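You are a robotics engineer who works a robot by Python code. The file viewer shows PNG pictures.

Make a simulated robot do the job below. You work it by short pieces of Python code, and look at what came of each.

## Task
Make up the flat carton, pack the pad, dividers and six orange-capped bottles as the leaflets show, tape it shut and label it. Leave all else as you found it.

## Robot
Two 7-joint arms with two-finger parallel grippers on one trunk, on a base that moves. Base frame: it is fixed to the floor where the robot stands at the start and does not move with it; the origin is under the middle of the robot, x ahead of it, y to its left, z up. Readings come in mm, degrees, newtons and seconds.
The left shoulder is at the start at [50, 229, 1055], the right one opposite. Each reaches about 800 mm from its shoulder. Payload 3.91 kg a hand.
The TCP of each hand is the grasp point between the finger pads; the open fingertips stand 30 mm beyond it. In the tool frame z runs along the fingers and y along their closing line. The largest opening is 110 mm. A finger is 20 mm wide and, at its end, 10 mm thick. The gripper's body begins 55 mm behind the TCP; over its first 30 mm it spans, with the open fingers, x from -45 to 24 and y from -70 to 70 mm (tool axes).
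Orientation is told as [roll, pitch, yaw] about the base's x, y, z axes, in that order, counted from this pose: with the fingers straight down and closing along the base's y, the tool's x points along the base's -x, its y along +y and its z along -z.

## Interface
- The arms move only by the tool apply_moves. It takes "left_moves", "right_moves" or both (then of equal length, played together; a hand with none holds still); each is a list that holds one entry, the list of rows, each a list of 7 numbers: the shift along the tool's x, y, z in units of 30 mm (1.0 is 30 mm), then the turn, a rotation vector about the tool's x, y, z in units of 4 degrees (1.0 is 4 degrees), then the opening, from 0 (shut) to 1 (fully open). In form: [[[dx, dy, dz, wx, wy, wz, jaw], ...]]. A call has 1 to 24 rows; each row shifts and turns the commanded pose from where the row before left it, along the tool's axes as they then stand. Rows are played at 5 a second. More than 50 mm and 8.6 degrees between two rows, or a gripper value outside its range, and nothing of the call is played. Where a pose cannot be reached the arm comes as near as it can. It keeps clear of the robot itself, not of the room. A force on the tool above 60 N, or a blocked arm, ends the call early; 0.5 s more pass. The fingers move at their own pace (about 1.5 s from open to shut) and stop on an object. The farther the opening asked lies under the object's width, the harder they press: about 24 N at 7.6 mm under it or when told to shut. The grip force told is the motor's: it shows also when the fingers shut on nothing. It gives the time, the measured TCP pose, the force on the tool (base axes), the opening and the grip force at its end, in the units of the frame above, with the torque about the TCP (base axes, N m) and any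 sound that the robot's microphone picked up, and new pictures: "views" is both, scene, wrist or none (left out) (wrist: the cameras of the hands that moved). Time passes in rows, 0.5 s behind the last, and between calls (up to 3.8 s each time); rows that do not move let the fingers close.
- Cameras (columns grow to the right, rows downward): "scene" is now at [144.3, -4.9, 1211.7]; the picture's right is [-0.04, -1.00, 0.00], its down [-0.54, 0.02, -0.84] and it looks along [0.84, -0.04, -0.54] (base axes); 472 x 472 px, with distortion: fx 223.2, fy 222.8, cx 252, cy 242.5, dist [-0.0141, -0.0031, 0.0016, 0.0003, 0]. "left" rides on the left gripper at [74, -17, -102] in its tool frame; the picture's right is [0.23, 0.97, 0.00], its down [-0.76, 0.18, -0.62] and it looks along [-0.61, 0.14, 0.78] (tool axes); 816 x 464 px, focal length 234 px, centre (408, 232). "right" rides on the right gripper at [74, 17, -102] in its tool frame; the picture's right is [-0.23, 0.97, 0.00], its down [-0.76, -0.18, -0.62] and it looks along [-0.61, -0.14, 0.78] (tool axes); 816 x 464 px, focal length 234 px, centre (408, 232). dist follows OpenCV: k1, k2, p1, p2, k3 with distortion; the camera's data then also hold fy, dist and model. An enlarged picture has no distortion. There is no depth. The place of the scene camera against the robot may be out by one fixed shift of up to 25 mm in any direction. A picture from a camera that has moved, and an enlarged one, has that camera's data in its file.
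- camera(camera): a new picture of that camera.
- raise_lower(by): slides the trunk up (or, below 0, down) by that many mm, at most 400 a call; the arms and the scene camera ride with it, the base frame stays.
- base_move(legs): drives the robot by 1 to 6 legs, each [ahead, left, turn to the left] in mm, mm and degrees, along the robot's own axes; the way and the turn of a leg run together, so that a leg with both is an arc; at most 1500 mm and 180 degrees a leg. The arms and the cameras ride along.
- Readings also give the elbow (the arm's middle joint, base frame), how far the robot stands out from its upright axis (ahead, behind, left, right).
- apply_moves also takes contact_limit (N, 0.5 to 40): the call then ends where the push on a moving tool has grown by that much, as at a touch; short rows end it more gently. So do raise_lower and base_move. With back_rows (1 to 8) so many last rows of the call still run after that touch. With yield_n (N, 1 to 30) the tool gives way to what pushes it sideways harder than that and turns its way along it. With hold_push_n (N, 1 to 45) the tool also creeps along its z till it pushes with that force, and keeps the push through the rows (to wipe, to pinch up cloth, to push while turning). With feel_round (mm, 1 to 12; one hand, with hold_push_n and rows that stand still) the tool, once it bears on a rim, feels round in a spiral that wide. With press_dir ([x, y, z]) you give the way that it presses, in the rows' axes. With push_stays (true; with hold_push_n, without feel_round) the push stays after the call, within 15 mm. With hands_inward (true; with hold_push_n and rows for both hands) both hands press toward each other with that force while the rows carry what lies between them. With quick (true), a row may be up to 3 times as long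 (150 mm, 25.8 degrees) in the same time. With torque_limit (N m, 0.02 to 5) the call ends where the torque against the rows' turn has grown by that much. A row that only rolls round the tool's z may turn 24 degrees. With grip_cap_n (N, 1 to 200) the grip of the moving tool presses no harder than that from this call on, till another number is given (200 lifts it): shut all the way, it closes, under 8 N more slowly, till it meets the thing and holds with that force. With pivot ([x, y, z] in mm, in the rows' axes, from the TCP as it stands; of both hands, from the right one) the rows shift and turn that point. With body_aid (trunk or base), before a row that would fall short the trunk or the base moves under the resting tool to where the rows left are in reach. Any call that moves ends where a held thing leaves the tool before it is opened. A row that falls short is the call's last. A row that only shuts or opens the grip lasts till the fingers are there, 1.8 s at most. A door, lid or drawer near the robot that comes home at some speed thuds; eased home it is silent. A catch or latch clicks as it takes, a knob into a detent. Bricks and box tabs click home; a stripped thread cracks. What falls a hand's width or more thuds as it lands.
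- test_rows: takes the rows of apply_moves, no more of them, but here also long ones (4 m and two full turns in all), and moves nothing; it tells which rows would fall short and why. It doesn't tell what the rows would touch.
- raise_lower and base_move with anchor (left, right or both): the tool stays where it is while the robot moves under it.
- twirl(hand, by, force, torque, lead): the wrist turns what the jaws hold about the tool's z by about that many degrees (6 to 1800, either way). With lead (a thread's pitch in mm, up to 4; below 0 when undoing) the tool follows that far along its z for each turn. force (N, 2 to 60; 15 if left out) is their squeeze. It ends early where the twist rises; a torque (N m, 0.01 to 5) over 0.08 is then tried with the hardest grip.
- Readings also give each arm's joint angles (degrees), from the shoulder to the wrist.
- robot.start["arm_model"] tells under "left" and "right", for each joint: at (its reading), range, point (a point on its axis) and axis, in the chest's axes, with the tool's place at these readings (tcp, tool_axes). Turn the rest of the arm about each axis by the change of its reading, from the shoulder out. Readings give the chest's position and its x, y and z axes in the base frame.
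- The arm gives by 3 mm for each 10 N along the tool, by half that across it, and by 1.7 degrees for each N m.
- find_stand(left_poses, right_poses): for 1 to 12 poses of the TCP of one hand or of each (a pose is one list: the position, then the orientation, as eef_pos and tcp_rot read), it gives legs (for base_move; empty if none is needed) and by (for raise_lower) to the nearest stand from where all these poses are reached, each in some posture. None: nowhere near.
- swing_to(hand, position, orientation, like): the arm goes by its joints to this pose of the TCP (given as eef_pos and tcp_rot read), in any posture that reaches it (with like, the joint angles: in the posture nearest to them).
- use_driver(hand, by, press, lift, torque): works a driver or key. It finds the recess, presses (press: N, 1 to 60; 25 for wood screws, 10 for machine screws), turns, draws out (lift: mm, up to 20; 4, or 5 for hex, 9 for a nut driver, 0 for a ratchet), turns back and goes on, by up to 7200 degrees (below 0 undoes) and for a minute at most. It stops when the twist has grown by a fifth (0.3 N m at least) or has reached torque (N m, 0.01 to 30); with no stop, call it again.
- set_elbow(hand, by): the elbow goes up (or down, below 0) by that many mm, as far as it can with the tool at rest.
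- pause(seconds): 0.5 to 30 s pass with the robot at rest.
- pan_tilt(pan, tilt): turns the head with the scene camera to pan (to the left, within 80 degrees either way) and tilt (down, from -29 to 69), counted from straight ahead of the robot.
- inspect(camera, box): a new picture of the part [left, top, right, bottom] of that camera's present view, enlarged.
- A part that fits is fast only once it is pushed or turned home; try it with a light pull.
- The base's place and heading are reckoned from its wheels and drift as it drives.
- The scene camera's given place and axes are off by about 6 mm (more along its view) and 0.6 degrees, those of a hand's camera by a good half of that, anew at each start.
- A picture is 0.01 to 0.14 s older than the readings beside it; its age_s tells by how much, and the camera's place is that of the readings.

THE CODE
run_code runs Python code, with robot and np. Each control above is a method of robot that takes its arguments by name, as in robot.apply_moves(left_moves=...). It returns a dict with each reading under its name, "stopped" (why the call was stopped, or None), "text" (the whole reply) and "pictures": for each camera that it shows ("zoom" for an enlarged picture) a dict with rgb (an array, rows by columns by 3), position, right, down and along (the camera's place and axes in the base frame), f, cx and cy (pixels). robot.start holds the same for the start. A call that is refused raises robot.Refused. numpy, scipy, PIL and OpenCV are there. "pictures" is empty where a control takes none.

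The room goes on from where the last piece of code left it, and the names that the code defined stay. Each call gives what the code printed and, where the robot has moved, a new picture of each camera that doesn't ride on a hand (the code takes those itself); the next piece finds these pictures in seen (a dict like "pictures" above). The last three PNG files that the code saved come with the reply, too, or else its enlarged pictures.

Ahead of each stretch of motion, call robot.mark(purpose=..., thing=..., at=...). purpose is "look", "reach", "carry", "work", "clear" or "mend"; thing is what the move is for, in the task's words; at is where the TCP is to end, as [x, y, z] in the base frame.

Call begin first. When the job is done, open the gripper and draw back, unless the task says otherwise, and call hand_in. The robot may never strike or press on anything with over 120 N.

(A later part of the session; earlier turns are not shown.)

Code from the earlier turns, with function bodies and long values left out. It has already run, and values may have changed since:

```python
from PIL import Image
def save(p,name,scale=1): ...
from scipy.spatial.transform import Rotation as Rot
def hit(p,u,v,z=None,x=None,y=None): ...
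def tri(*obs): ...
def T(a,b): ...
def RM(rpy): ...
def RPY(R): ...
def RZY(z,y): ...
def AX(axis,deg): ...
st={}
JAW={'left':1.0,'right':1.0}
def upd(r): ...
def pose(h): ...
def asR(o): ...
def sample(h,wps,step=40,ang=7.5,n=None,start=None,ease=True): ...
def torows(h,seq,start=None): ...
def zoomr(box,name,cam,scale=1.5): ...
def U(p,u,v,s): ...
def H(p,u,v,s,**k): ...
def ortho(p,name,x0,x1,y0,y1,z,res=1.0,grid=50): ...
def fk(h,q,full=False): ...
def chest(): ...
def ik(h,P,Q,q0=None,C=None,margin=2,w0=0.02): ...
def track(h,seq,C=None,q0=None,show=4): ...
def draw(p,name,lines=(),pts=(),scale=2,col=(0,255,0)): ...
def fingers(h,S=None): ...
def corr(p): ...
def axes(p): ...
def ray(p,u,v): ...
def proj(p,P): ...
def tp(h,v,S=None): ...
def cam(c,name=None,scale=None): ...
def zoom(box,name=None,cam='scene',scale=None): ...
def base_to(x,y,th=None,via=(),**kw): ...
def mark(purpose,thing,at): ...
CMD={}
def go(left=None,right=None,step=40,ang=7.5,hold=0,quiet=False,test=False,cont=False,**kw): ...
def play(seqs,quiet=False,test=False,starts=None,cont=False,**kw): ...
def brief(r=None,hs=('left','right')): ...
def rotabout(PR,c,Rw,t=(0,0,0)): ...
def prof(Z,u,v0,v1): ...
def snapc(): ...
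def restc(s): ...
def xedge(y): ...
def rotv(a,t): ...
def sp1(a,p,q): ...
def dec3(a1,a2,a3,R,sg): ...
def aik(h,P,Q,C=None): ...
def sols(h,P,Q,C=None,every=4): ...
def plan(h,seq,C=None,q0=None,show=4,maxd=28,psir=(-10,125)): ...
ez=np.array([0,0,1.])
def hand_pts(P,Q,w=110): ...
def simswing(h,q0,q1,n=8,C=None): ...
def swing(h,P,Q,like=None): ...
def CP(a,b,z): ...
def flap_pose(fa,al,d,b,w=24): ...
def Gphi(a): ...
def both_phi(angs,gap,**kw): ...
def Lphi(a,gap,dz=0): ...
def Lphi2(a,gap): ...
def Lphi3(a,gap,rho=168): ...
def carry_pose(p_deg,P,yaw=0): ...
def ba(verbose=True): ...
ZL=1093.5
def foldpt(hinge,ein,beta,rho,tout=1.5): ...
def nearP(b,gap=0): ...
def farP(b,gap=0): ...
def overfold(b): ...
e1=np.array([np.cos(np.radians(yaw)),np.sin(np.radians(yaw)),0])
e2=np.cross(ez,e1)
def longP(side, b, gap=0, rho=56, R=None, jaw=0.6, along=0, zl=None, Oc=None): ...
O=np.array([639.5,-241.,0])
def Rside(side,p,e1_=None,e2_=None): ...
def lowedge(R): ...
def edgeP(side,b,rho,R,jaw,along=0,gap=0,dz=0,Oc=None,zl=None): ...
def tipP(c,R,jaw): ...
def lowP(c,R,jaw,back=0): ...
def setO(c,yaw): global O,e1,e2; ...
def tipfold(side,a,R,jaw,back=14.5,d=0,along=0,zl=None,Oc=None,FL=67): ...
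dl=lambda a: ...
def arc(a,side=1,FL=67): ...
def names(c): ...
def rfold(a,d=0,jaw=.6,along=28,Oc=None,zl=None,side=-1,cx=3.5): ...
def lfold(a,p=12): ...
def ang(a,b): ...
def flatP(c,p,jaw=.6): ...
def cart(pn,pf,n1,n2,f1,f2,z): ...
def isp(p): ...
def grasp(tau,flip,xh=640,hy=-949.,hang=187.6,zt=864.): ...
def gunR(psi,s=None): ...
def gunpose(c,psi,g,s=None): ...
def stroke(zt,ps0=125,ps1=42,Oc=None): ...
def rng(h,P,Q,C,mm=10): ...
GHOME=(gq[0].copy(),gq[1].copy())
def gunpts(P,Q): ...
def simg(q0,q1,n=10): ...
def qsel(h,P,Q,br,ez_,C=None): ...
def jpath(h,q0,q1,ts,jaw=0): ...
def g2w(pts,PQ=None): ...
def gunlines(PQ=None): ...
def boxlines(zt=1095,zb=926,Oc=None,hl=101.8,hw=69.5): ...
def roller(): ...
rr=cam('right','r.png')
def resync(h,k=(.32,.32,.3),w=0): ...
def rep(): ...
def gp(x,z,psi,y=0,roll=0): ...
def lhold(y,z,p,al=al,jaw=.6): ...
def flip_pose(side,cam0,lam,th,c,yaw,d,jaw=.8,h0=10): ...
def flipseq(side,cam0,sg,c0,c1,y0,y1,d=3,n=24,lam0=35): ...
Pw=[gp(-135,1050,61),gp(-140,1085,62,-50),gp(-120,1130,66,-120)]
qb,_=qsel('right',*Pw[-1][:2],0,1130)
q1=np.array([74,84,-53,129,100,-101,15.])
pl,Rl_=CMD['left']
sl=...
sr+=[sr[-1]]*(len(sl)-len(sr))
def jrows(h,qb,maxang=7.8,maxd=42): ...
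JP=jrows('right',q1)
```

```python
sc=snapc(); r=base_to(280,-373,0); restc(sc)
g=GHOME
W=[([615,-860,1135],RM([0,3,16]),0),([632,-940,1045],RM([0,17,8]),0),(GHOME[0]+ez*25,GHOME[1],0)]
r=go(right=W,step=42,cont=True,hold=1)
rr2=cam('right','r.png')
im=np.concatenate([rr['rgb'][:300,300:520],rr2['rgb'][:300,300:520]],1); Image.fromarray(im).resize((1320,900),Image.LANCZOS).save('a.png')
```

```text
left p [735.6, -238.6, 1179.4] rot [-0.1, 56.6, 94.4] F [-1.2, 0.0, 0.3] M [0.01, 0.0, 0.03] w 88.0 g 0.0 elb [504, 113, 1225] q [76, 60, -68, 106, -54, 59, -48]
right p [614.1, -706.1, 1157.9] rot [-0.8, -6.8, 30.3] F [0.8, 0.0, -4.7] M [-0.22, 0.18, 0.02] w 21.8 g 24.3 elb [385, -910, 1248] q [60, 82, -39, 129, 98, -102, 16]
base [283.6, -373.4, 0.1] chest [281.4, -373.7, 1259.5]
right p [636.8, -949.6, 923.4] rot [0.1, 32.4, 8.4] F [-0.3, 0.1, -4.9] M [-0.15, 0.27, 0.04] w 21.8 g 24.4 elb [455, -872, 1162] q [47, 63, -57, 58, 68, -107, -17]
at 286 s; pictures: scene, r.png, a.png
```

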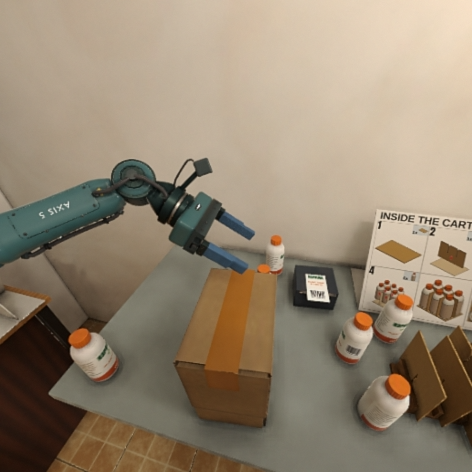

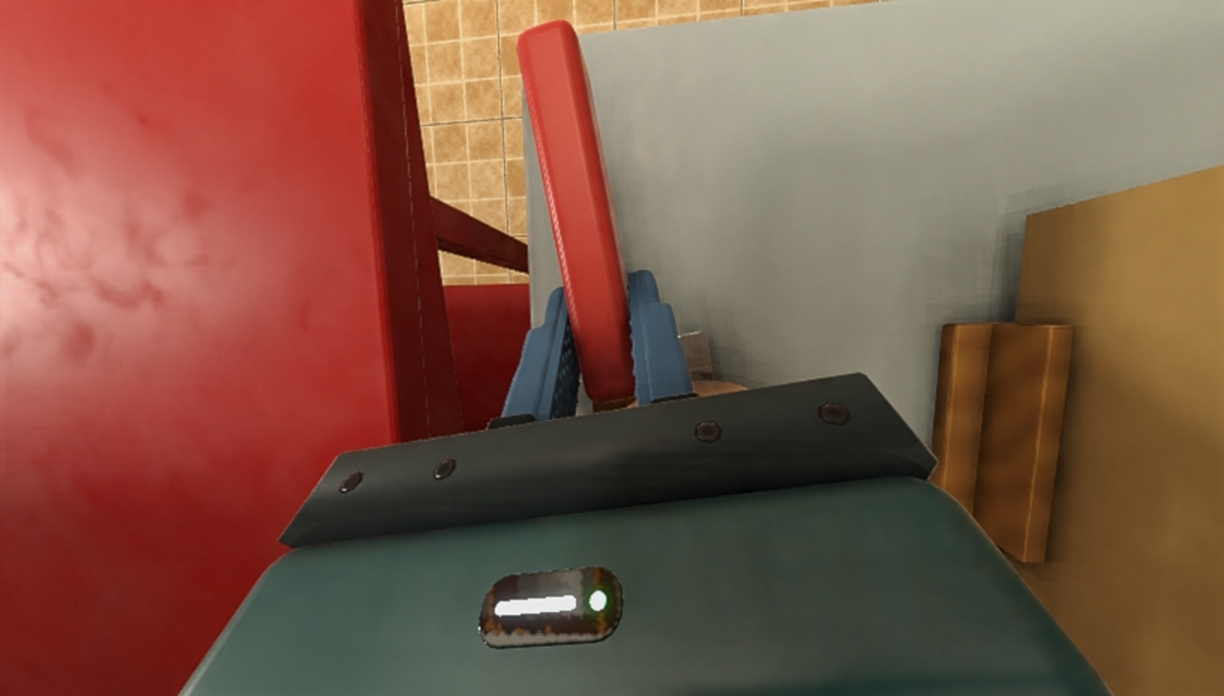

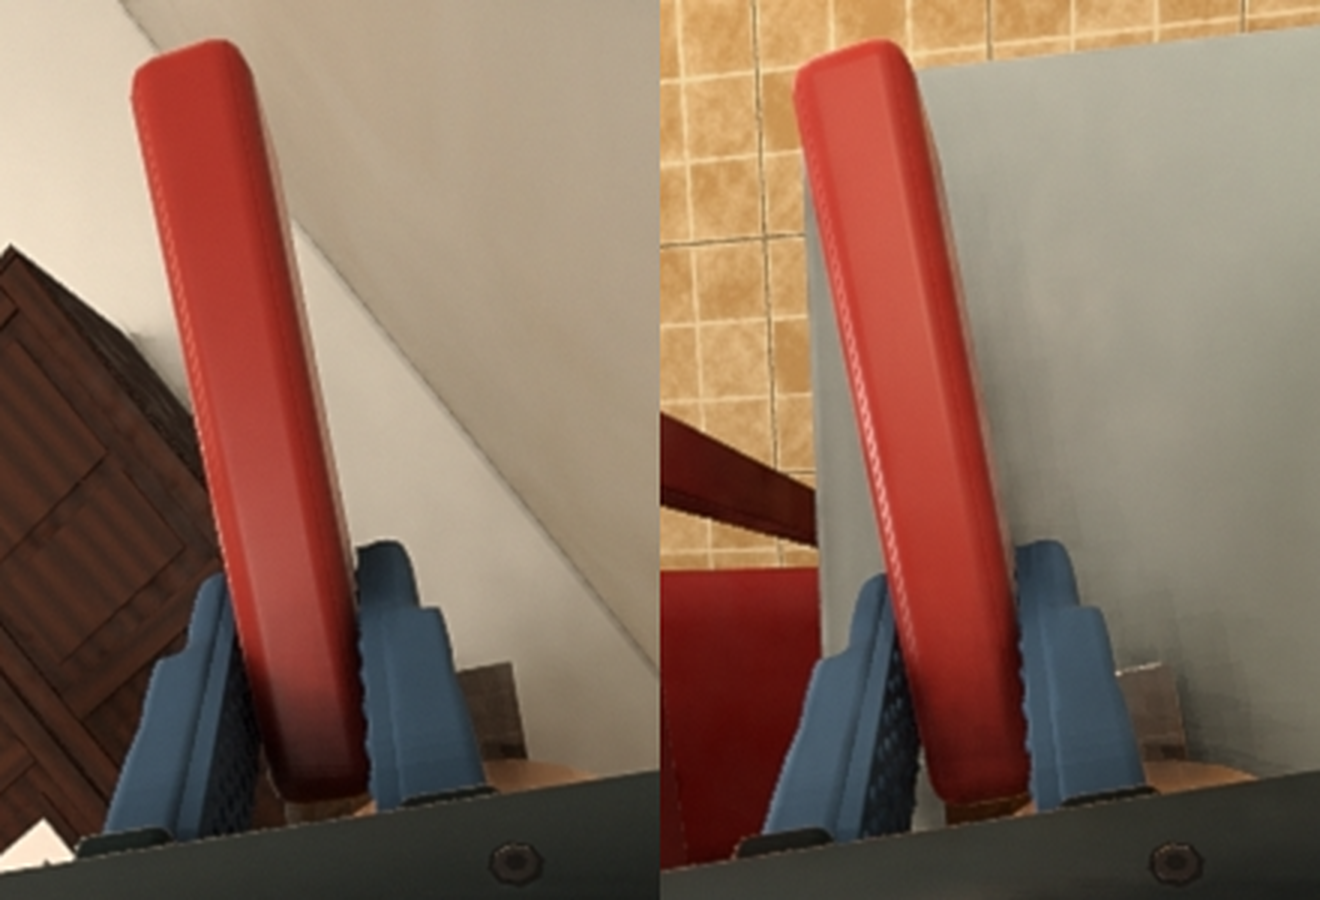

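```python
r=go(right=[(GHOME[0]+ez*6,GHOME[1],0),(GHOME[0]-ez*1,GHOME[1],0)],step=9,hold=1)
GH2=pose('right')
mark('clear','tape gun',GHOME[0]-GHOME[1][:,2]*60)
r=play({'right':[(CMD['right'][0],CMD['right'][1],.42)]*2},cont=True)
W=[(GHOME[0]-GHOME[1][:,2]*55,GHOME[1],.45),([655,-935,1050],RM([0,20,10]),.55),([680,-720,1110],RM([0,0,45]),.7),([730,-540,1110],RM([0,-35,85]),.8)]
_=go(right=W,cont=True,test=True)
r=go(right=W[:1],cont=True,step=30); ga=zoom([240,40,640,270],'a.png','right')
r=go(right=W[1:],cont=True,step=45,ang=8)
```

```text
right p [634.4, -948.7, 899.5] rot [0.1, 32.8, 7.4] F [-0.2, 0.2, -0.8] M [-0.03, 0.3, 0.0] w 21.8 g 24.0 elb [459, -864, 1152] q [46, 61, -57, 54, 68, -104, -17]
right p [634.4, -948.7, 899.5] rot [0.1, 32.8, 7.5] F [0.1, 0.1, 0.2] M [-0.02, -0.03, -0.01] w 45.8 g 0.0 elb [460, -867, 1154] q [46, 61, -57, 55, 68, -104, -17]
every row is in reach
right p [663.1, -945.6, 948.1] rot [0.1, 32.8, 7.5] F [0.1, 0.5, -0.8] M [-0.01, 0.0, 0.0] w 50.0 g 0.1 elb [478, -861, 1165] q [53, 59, -57, 53, 65, -111, -18]
right p [730.6, -539.5, 1110.0] rot [-0.2, -34.8, 84.8] F [0.9, -0.1, 0.6] M [-0.02, -0.01, 0.02] w 87.8 g 0.0 elb [514, -828, 1148] q [53, 49, -41, 108, 94, -87, -36]
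at 294 s; pictures: scene, a.png
```

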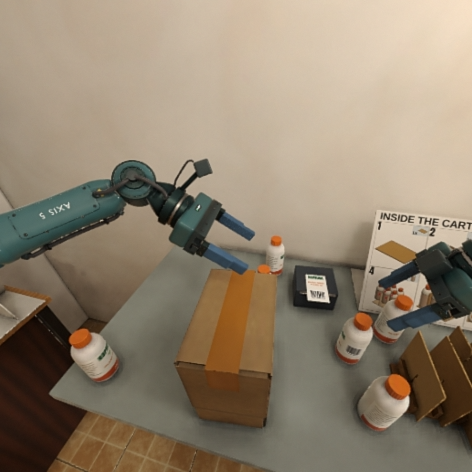

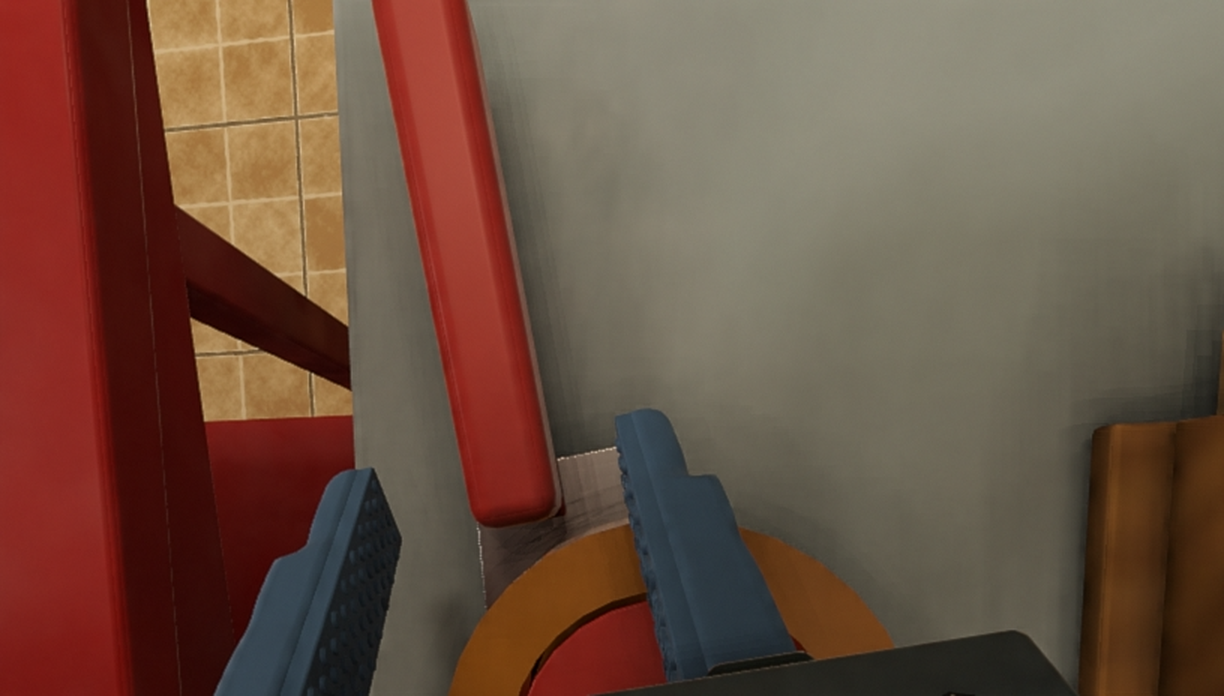

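```python
mark('reach','carton',[655,-347,1030])
sc=snapc(); r=base_to(200,-240,0); restc(sc)
r=upd(robot.pan_tilt(pan=0,tilt=45))
s=cam('scene','s.png'); print(proj(s,[[550,-185,1095],[760,-325,1095],[555,-325,859]]))
za=zoom([185,185,335,335],'a.png'); draw(za,'b.png',boxlines(),scale=2)
```

```text
left p [657.6, -106.9, 1179.0] rot [-0.2, 56.5, 94.2] F [0.0, 0.0, -0.2] M [0.02, 0.01, -0.03] w 88.0 g 0.0 elb [424, 248, 1226] q [76, 60, -69, 107, -55, 59, -48]
right p [649.2, -406.3, 1110.8] rot [-0.1, -34.7, 84.4] F [0.2, -0.9, 0.0] M [0.0, 0.0, -0.03] w 87.8 g 0.0 elb [429, -695, 1145] q [53, 49, -41, 108, 94, -87, -36]
base [203.2, -237.7, -0.5] chest [202.2, -238.9, 1261.1]
[[229.1 282.1]
 [294.9 205.8]
 [294.1 335.6]]
at 297 s; pictures: scene, s.png, a.png, b.png
```

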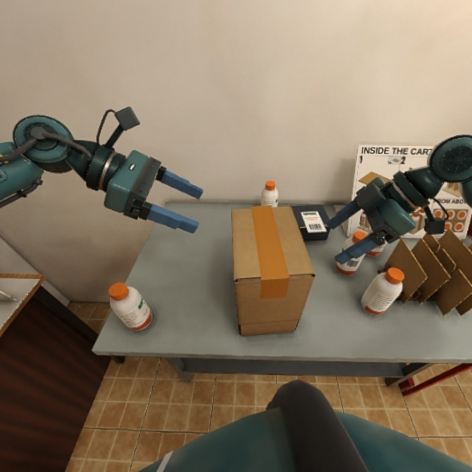

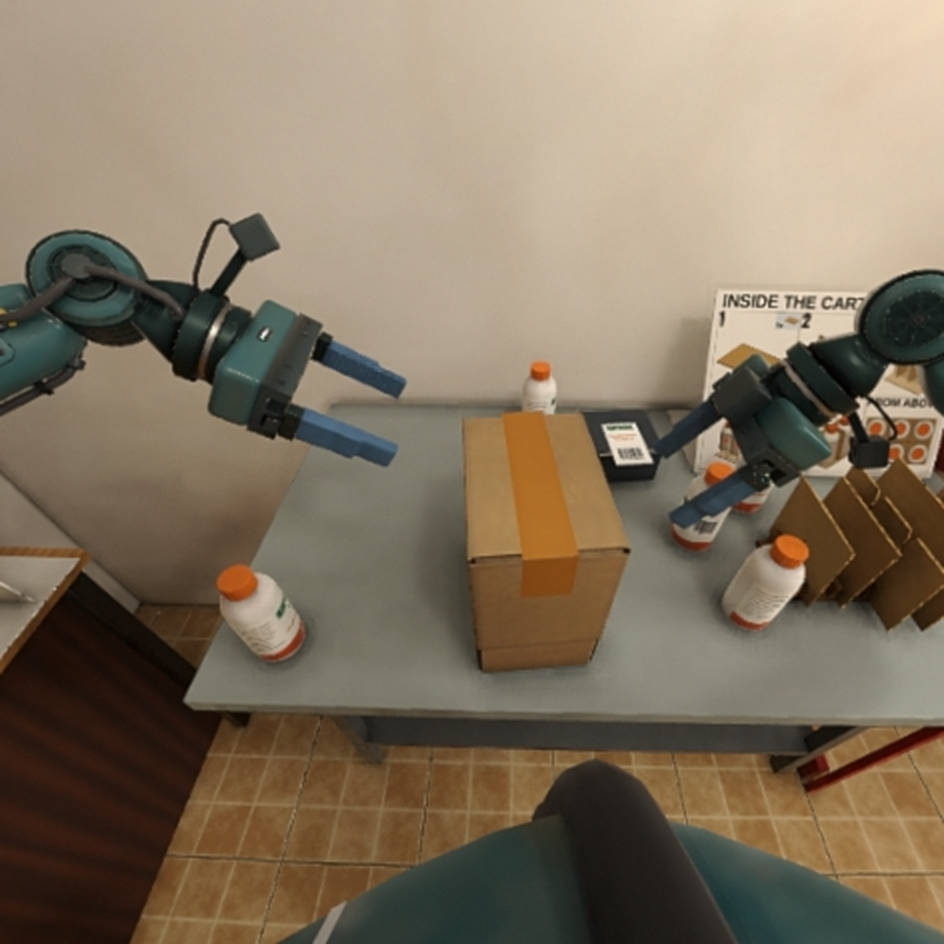

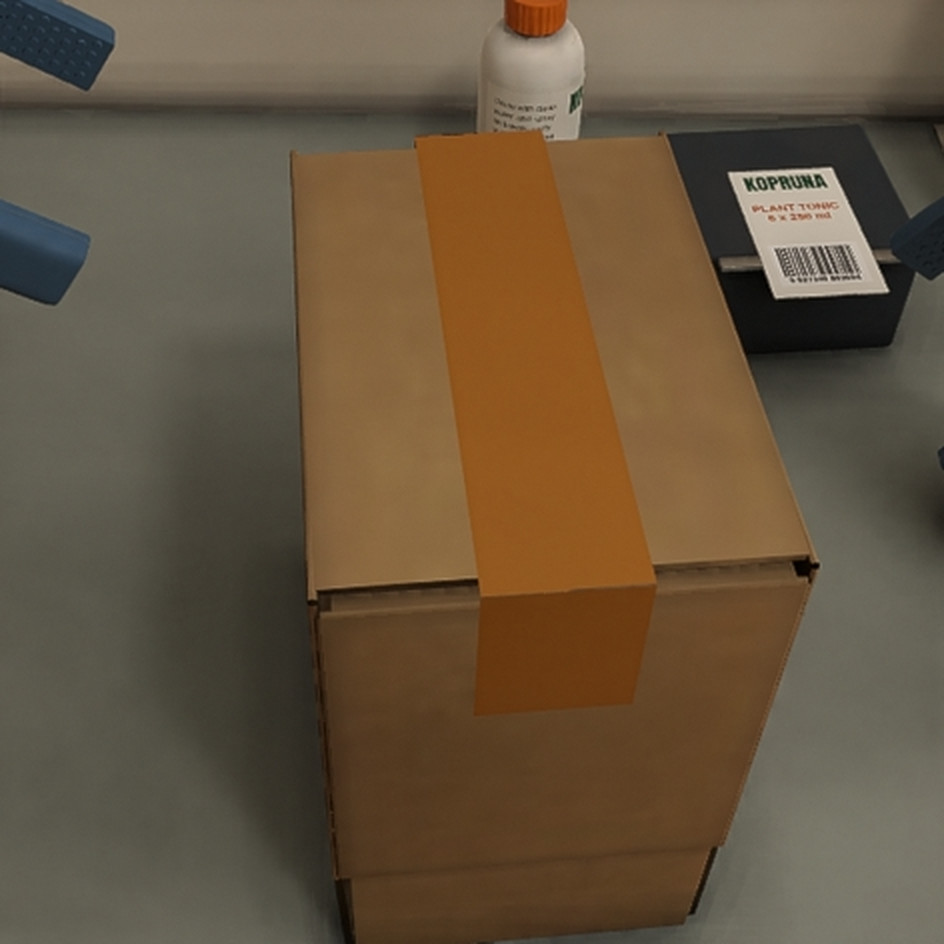

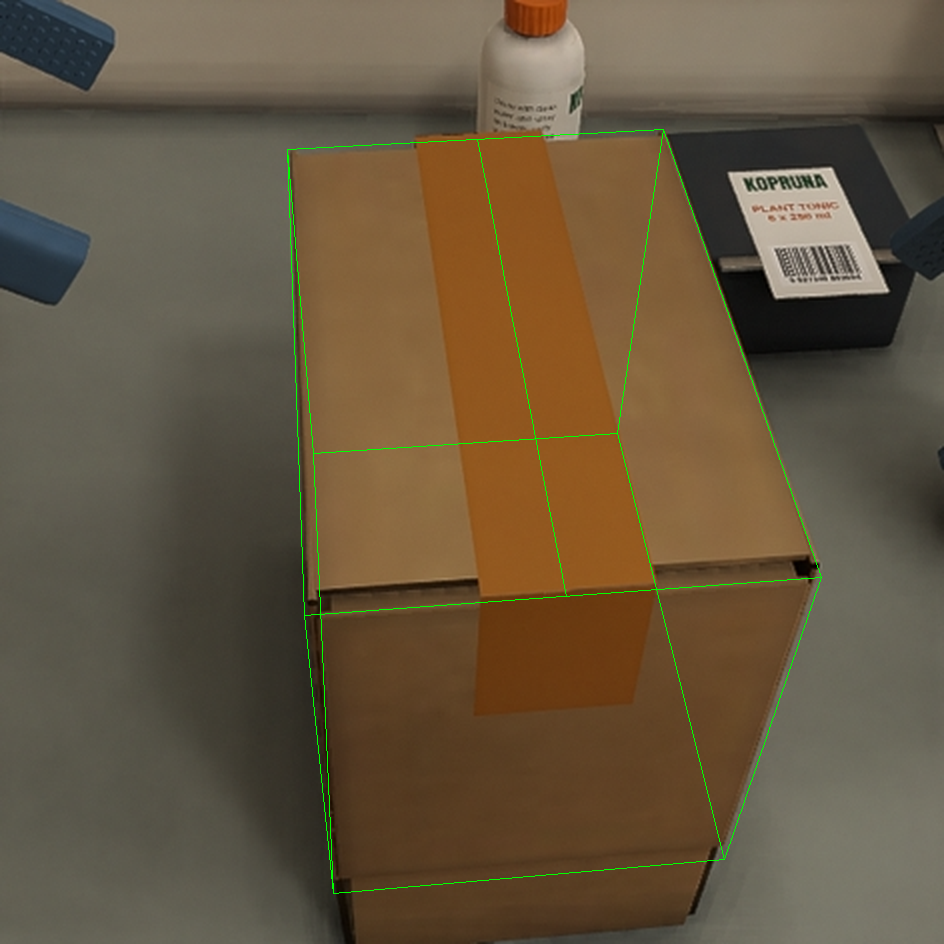

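```python
cart(za,za,(313,602),(815,566),(293,152),(665,134),ZL)
setO((657.3,-253.6),4.3)
c0=O+ez*1010
def FP(side,lam,th,c,yaw,d): return flip_pose(side,side,lam,th,c,yaw,d)
Wl=[FP(1,35,0,c0+ez*50,4.3,-25),FP(1,35,0,c0,4.3,-6)]; Wr=[FP(-1,42,0,c0+ez*30,4.3,-25),FP(-1,35,0,c0,4.3,-6)]
n=max(len(sample('left',Wl,35)),len(sample('right',Wr,35)))
sl=sample('left',Wl,35,n=n)+[FP(1,35,0,c0,4.3,d) for d in(-2,1,3,3,3)]
sr=sample('right',Wr,35,n=n)+[FP(-1,35,0,c0,4.3,d) for d in(-2,1,3,3,3)]
def flipall(side,d):
    out=[FP(side,35,0,c0+np.array([-3*k,0,20*k]),4.3,d) for k in(.3,1,2,3)]
    for t in np.linspace(0,1,29)[1:]:
        c=np.array([648-6*np.sin(np.pi*t)-3*t,-253.6-16.4*t,1070+45*np.sin(np.pi*t)-20*t])
        out.append(FP(side,35*np.cos(np.pi*t),180*t,c,4.3*(1-t),d))
    return out+[FP(side,-35,180,[645,-270,z],0,d) for z in(1025,1000,978,962,954)]
fl,fr=flipall(1,3),flipall(-1,3)
print([round(max(np.degrees(Rot.from_matrix(a[1].T@b[1]).magnitude()) for a,b in zip(f,f[1:])),1) for f in(fl,fr)])
_=play({'left':sl+fl,'right':sr+fr},test=True)
r=play({'left':sl,'right':sr})
```

```text
[ 553.9 -193.8 1093.5] [ 563.9 -329.9 1093.5] [ 750.5 -178.2 1094.5] [ 759.8 -315.3 1094.5]
centre [ 657.  -254.3 1094. ] long 4.51 4.26 short 4.24 3.89 skew 0.33
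[np.float64(7.4), np.float64(7.6)]
every row is in reach
left p [651.1, -152.7, 1028.7] rot [0.1, 54.9, 94.5] F [-0.9, 11.9, 2.1] M [0.05, 0.04, -0.09] w 88.3 g 0.3 elb [436, 224, 1165] q [63, 53, -77, 105, -67, 44, -53]
right p [667.9, -352.8, 1029.9] rot [0.0, -54.7, 94.4] F [1.5, -11.2, 0.3] M [-0.08, 0.01, 0.13] w 87.8 g 0.1 elb [426, -656, 1078] q [41, 39, -39, 94, 101, -76, -61]
at 299 s; pictures: scene
```

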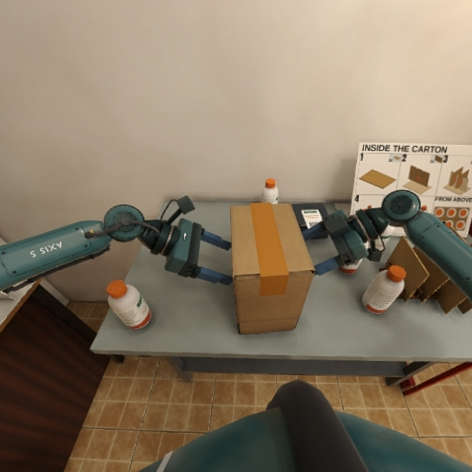

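```python
mark('carry','carton',fr[-1][0])
r=play({'left':fl[:18],'right':fr[:18]},cont=True)
print(fl[17][0],fr[17][0])
```

```text
left p [638.1, -161.0, 1104.6] rot [90.1, -0.4, -177.7] F [-1.0, 10.3, -0.4] M [-0.03, 0.08, -0.11] w 88.1 g 0.0 elb [414, 231, 1145] q [53, 55, -71, 103, -14, 42, -10]
right p [647.2, -362.6, 1103.6] rot [89.8, -0.1, 1.7] F [0.6, -9.9, 1.6] M [0.0, -0.09, -0.02] w 87.8 g 0.0 elb [381, -680, 1068] q [31, 45, -34, 96, 138, -64, 10]
[ 637.6 -164.9 1105. ] [ 644.8 -358.6 1105. ]
at 303 s; pictures: scene
```

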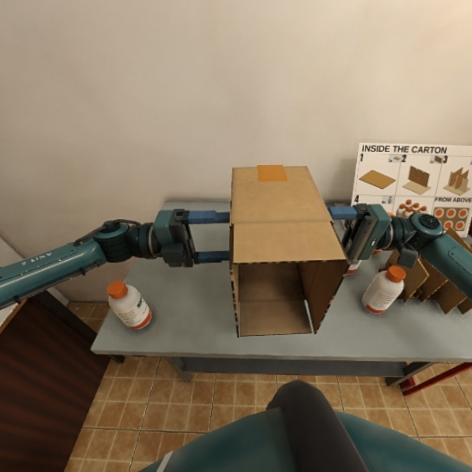

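```python
r=play({'left':fl[18:],'right':fr[18:]},cont=True)
s=cam('scene','s.png'); za=zoom([195,215,345,365],'a.png')
```

```text
left p [644.8, -168.1, 969.8] rot [0.0, -54.7, -89.8] F [-0.6, 9.0, -0.6] M [0.07, 0.06, -0.1] w 88.1 g 0.1 elb [504, 170, 1273] q [96, 39, -133, 98, -2, 26, 72]
right p [646.1, -370.0, 972.2] rot [-0.1, 54.7, -90.0] F [0.4, -7.6, -0.9] M [-0.04, -0.05, 0.08] w 87.9 g 0.2 elb [414, -704, 1140] q [52, 53, -71, 96, 119, -51, 108]
at 307 s; pictures: scene, s.png, a.png
```

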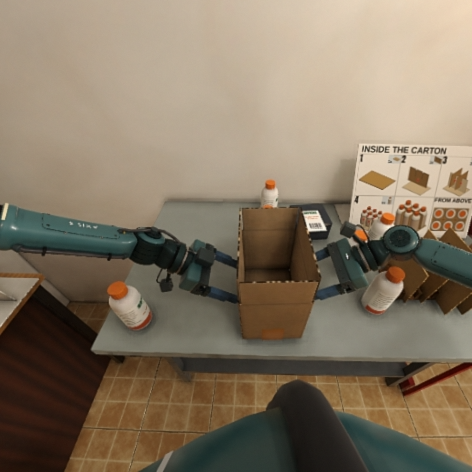

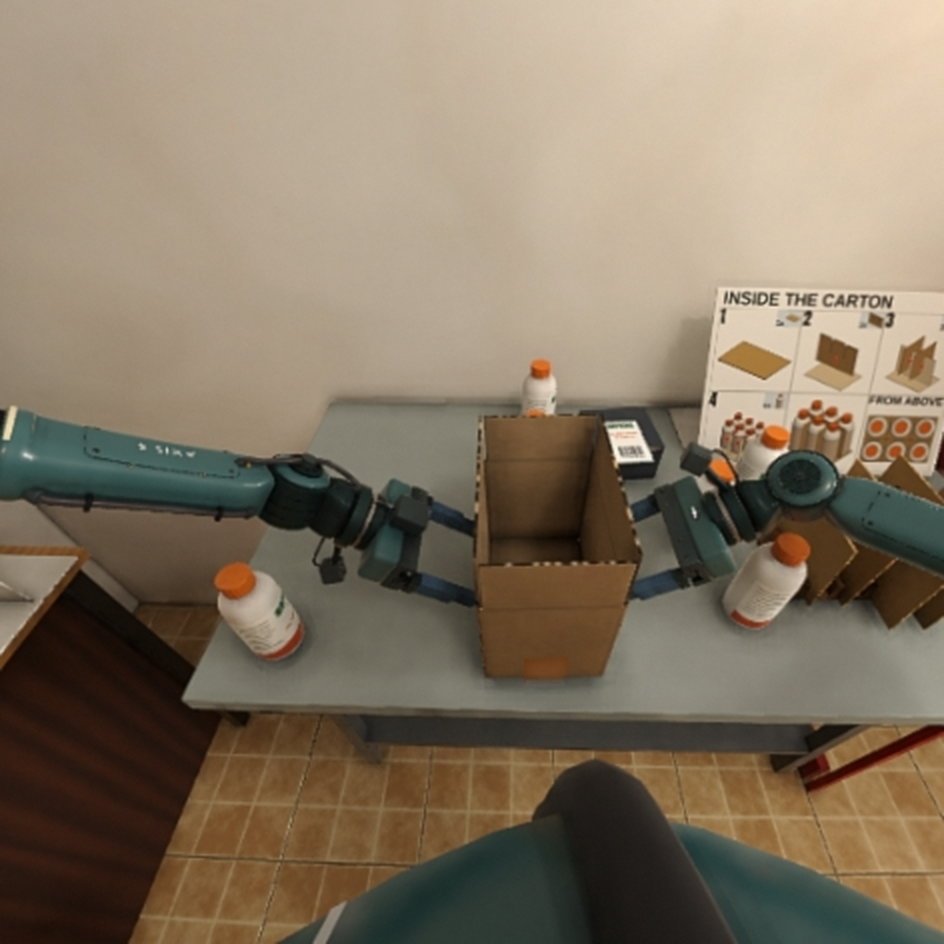

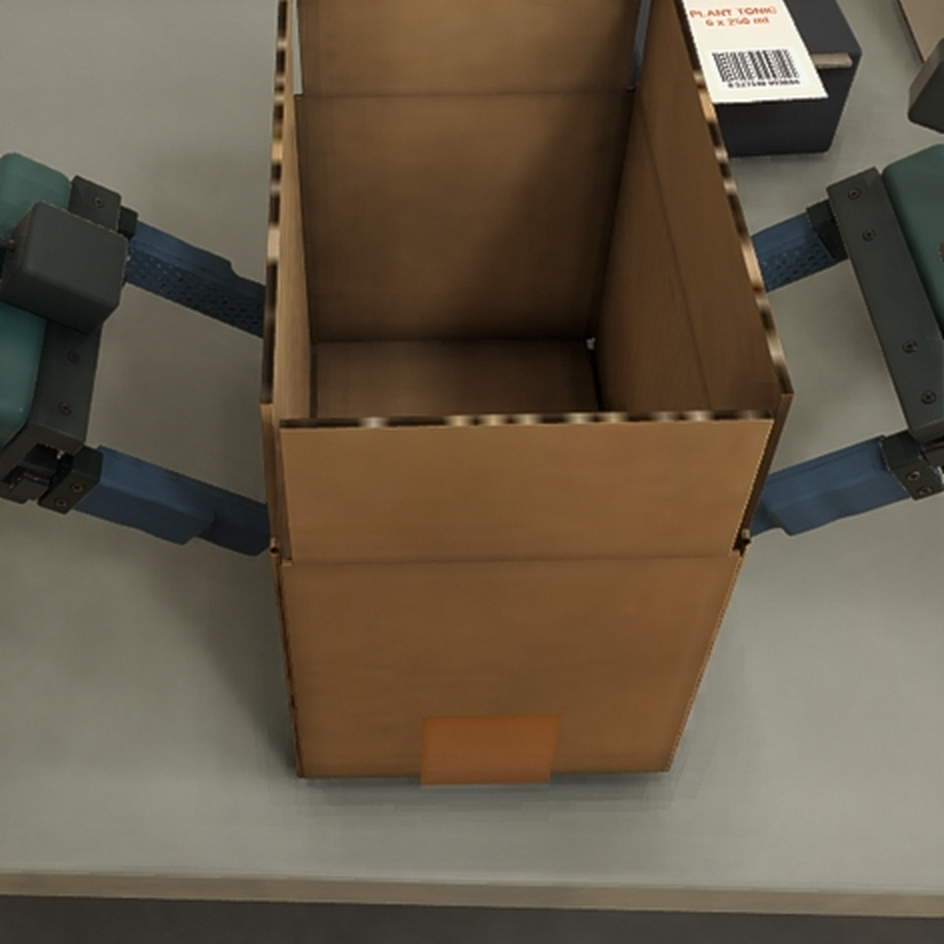

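```python
dn=lambda side,z,d:FP(side,-35,180,[645,-270,z],0,d)
r=play({'left':[dn(1,949,3),dn(1,945,3),dn(1,943,3),dn(1,943,3)],'right':[dn(-1,949,3),dn(-1,945,3),dn(-1,943,3),dn(-1,943,3)]},cont=True)
setO((645,-270),0); ZL=1028.; ZS=1024.
def Rs2(side,p): return RZY(-side*e2*np.cos(np.radians(p))-ez*np.sin(np.radians(p)),e1)
print(RPY(Rs2(1,35)),RPY(Rs2(-1,35)))
def up(side): return [dn(side,944,-8),tipP(O+side*e2*95+ez*1030,Rs2(side,45),.75),tipP(O+side*e2*88+ez*1112,Rs2(side,58),.7),tipP(O+side*e2*48+ez*1118,Rs2(side,63),.7)]
mark('reach','long flaps',up(-1)[-1][0])
_=go(left=up(1),right=up(-1),cont=True,test=True)
r=go(left=up(1),right=up(-1),cont=True,step=35)
za=zoom([195,185,365,355],'a.png'); l=cam('left','l.png'); rr=cam('right','r.png')
```

```text
left p [646.1, -169.8, 964.2] rot [0.0, -55.1, -89.8] F [-0.1, 8.3, 5.3] M [-0.09, 0.08, -0.11] w 87.9 g 0.0 elb [507, 171, 1263] q [94, 39, -132, 97, -2, 26, 71]
right p [647.1, -371.2, 962.4] rot [0.1, 55.0, -90.0] F [-0.6, -10.8, 5.0] M [-0.01, 0.1, 0.15] w 87.9 g 0.1 elb [413, -704, 1132] q [51, 52, -71, 95, 119, -51, 106]
[  0. -55. -90.] [  0.  55. -90.]
every row is in reach
left p [644.8, -208.7, 1143.5] rot [-0.1, -27.0, -89.8] F [0.1, -0.4, 0.6] M [-0.01, 0.02, 0.02] w 76.8 g 0.1 elb [485, 104, 1425] q [129, 25, -130, 103, -37, 44, 137]
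right p [646.1, -331.3, 1143.7] rot [0.0, 27.1, -90.5] F [0.4, -0.8, -0.3] M [0.01, -0.01, 0.03] w 77.1 g 0.0 elb [490, -668, 1246] q [87, 43, -76, 105, 104, -79, 152]
at 310 s; pictures: scene, a.png, l.png, r.png
```

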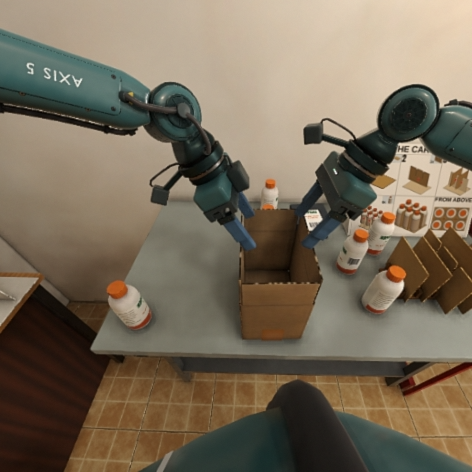

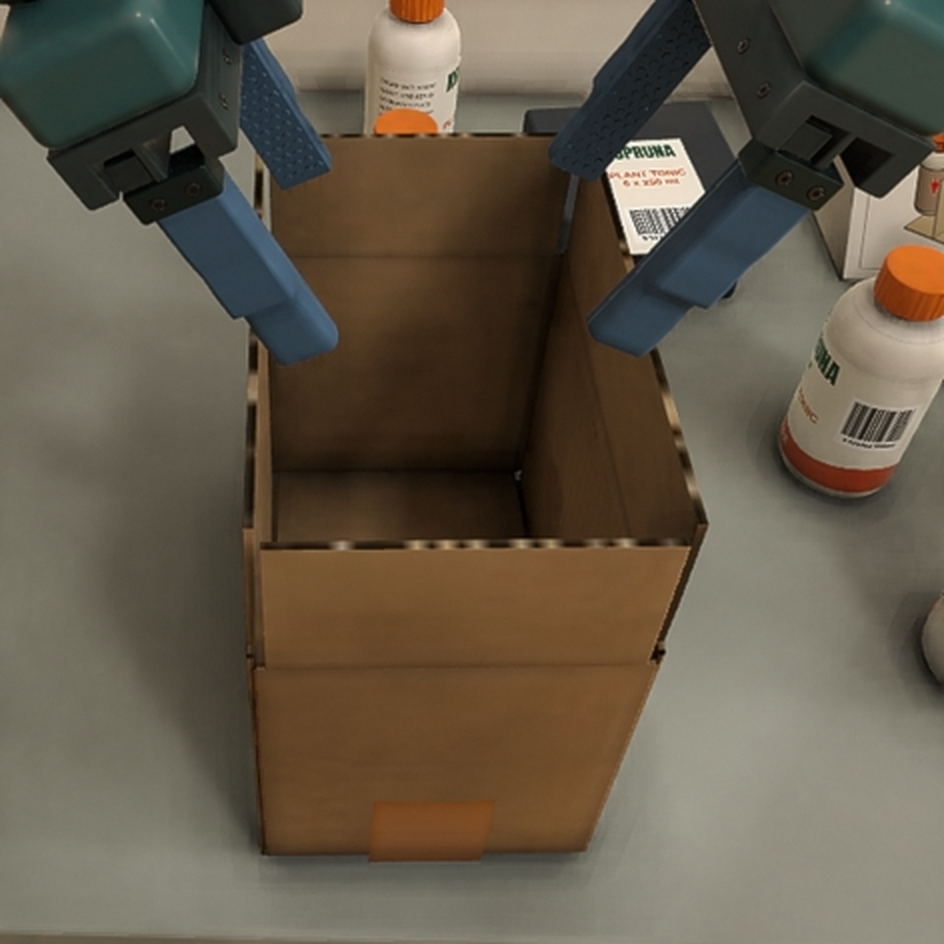

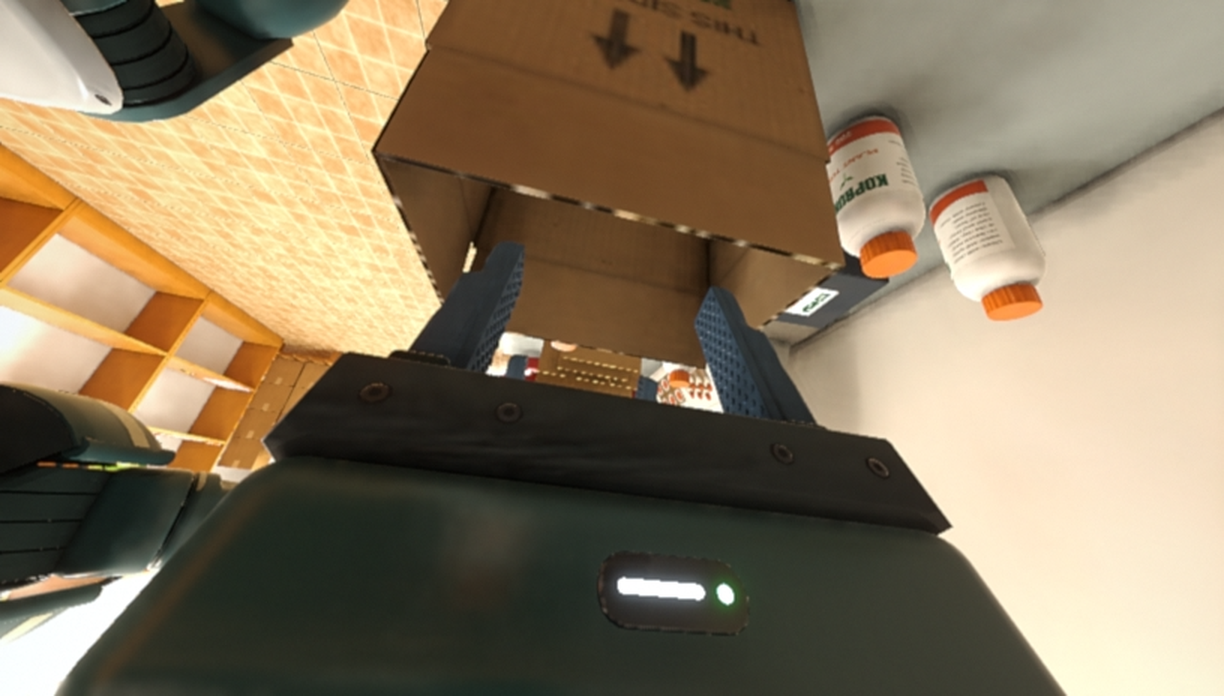

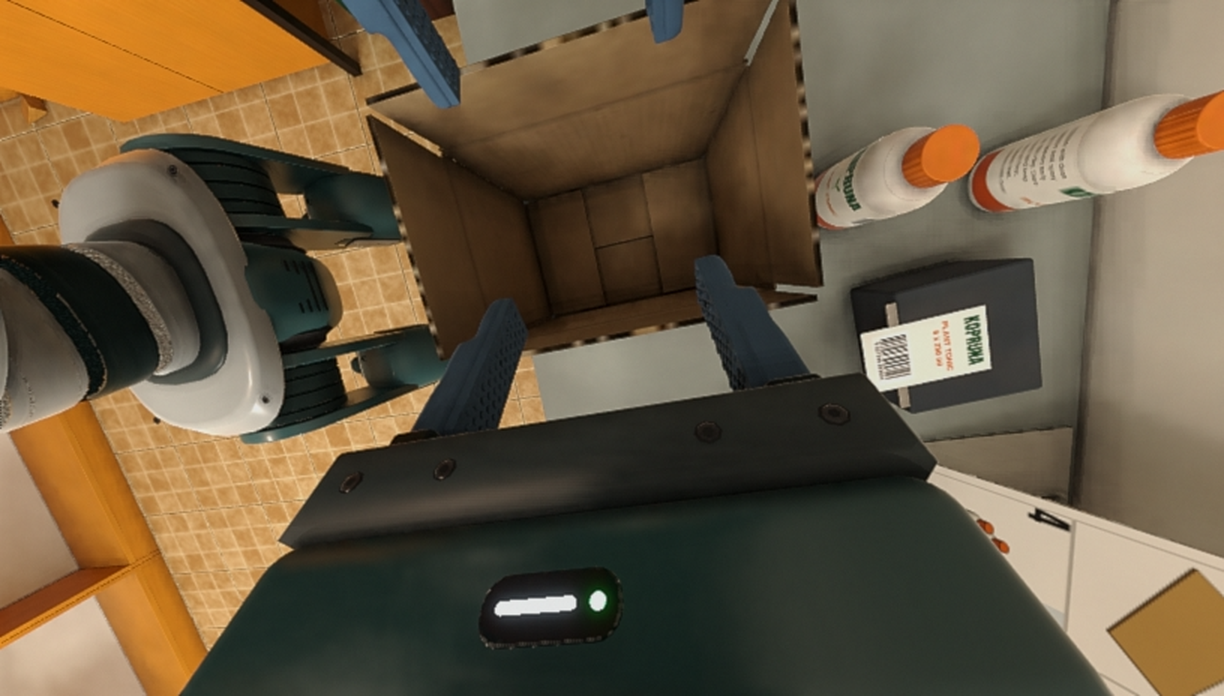

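```python
A=H(za,250,656,2,z=ZL);B=H(za,661,653,2,z=ZL); print(A,B,H(za,249,528,2,z=1095),H(za,702,525,2,z=1095),H(za,262,547,2,z=1095),H(za,690,545,2,z=1095),H(za,400,135,2,z=1095),H(za,262,668,2,z=ZS),H(za,400,257,2,z=ZS))
print(tri(U(za,249,528,2),U(rr,368,101,1.5)),tri(U(za,249,528,2),U(l,374,152,1.5)),H(rr,820,285,1.5,z=1095),H(rr,815,298,1.5,z=1095),H(l,843,266,1.5,z=1095))
```

```text
[ 544.8 -200.7 1028. ] [ 544.2 -337.1 1028. ] [ 548.9 -202.9 1095. ] [ 548.3 -336.7 1095. ] [ 542.2 -206.8 1095. ] [ 541.3 -331.5 1095. ] [ 739.3 -258.9 1095. ] [ 542.6 -204.6 1024. ] [ 743.9 -262.7 1024. ]
(array([ 548.7, -204.5, 1093.7]), [1.9, 1.9]) (array([ 550.6, -203.6, 1093.6]), [1.0, 1.0]) [ 740.3 -334.1 1095. ] [ 737.6 -339.6 1095. ] [ 739.9 -202.6 1095. ]
at 310 s; pictures: none, as the robot has not moved
```

```python
setO((642.7,-269.4),-0.2)
def outP(side,b,rho,R,jaw,gap=0):
    C=foldpt(O+side*e2*68.4+ez*ZL,side*e2,b,rho,1.5+gap); return (C-R@lowedge(R),R,jaw)
def splay(side):
    R=Rs2(side,65)
    a=[outP(side,0,70,R,.7,gap=12),outP(side,0,56,R,.7,gap=9)]
    a+=[outP(side,b,np.interp(b,[10,50],[56,51]),R,.7) for b in(0,8,16,24,32,40,48,56,64,72,80)]
    a+=[outP(side,b,rho,R,.7) for b,rho in((64,53),(48,56),(32,60))]+[outP(side,15,72,R,.6)]
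    return a
mark('work','long flaps',splay(-1)[12][0])
r=play({'left':splay(1),'right':splay(-1)},cont=True)
za=zoom([195,185,365,355],'a.png'); rr=cam('right','r.png')
```

```text
left p [644.0, -178.8, 1128.4] rot [-0.1, -25.1, -90.3] F [-0.9, 0.8, 0.6] M [0.0, -0.03, -0.02] w 66.0 g 0.1 elb [486, 139, 1396] q [123, 32, -124, 105, -49, 49, 142]
right p [645.2, -359.3, 1129.4] rot [0.1, 25.1, -90.4] F [-1.3, -0.4, -0.2] M [0.01, -0.03, 0.0] w 66.1 g 0.0 elb [473, -681, 1243] q [86, 47, -76, 106, 103, -79, 149]
at 314 s; pictures: scene, a.png, r.png
```

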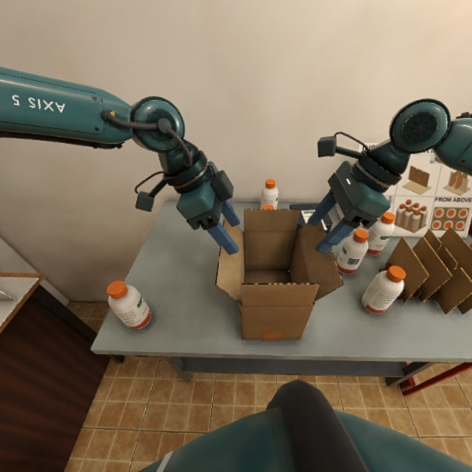

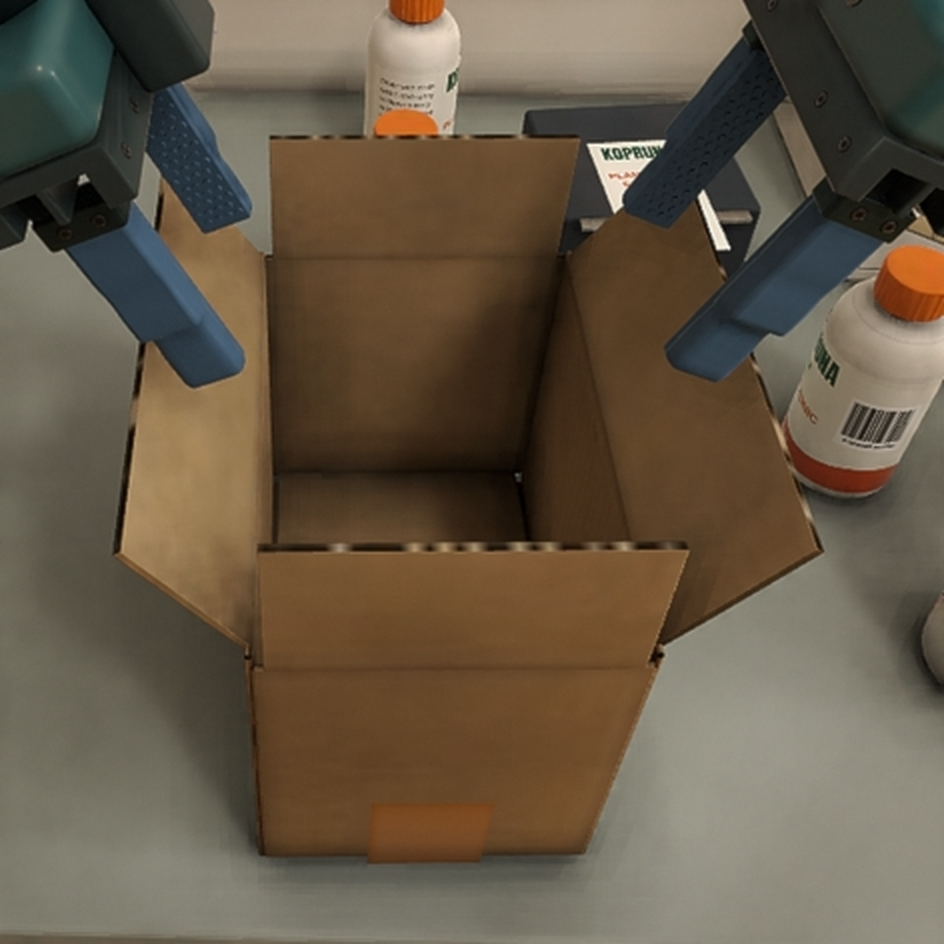

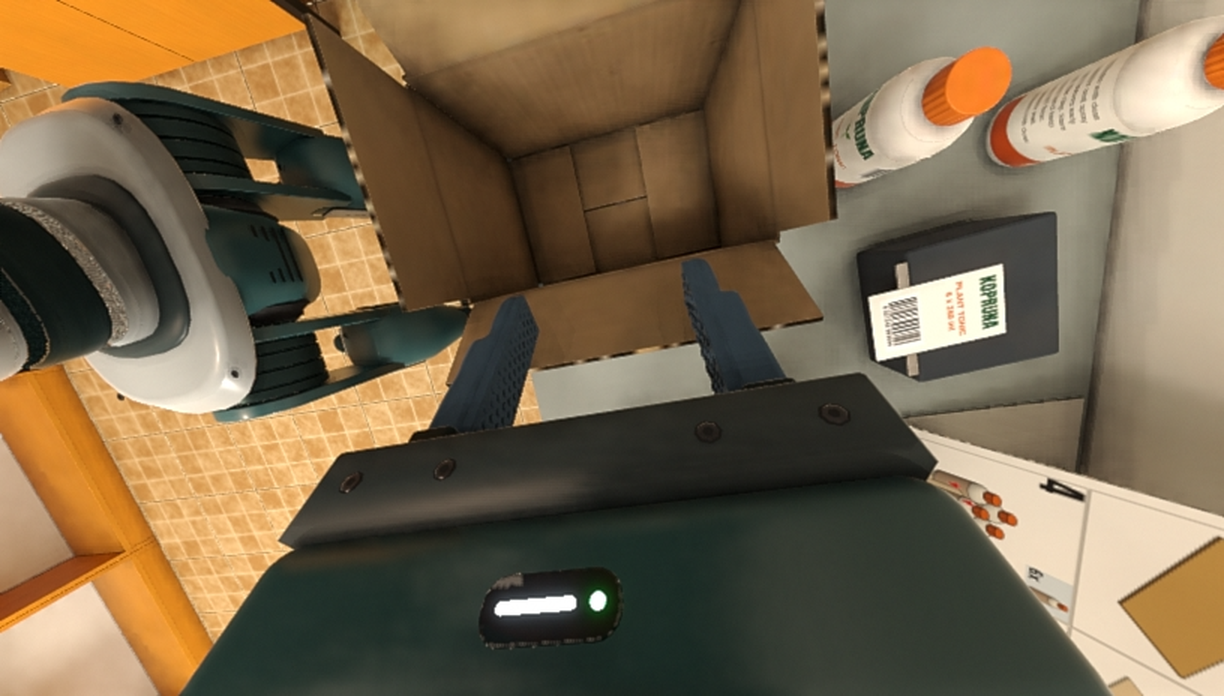

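```python
print(H(za,118,553,2,z=1083),H(za,820,551,2,z=1083))
def outS(side,end,b,rho,R,gap=0,jaw=0.):
    C=foldpt(O+end*e1*100.7+side*e2*4+ez*ZS,end*e1,b,rho,1.5+gap); v=lowedge(R)+np.array([0,9.5*np.sign(R[:,1]@e1)*end,0]); return (C-R@v,R,jaw)
def splayS(side,end):
    R=Rs2(side,68); h='left' if side>0 else 'right'
    a=sample(h,[(lambda P:(P[0]+side*e2*25-end*e1*15,P[1],0.))(outS(side,end,0,84,R,gap=14)),outS(side,end,0,74,R,gap=10)],22,7,n=6,start=CMD[h])
    a=[(p,R_,0.) for p,R_,j in a]+[outS(side,end,0,58,R,gap=7)]
    a+=[outS(side,end,b,np.interp(b,[10,50],[58,53]),R) for b in(0,8,16,24,32,40,48,56,64,72,79)]
    a+=[outS(side,end,b,rho,R) for b,rho in((64,55),(48,58),(32,62))]+[outS(side,end,14,80,R)]
    return a
sl,sr=splayS(1,1),splayS(-1,-1); print(len(sl),len(sr))
_=play({'left':sl,'right':sr},cont=True,test=True)
mark('work','short flaps',sr[17][0])
r=play({'left':sl,'right':sr},cont=True)
za=zoom([195,185,365,355],'a.png'); rr=cam('right','r.png')
```

```text
[ 549.  -162.8 1083. ] [ 547.  -374.8 1083. ]
22 22
every row is in reach
left p [752.9, -263.3, 1132.8] rot [0.0, -22.2, -90.0] F [0.2, -0.4, -0.2] M [0.02, 0.03, 0.01] w 0.0 g 17.2 elb [546, 18, 1360] q [112, 9, -118, 66, -44, 62, 133]
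right p [535.7, -276.0, 1134.8] rot [0.1, 22.3, -90.2] F [-0.1, -0.4, 0.7] M [-0.02, -0.01, 0.03] w 0.0 g 18.7 elb [452, -594, 1454] q [137, 28, -128, 126, 129, -38, 160]
at 320 s; pictures: scene, a.png, r.png
```

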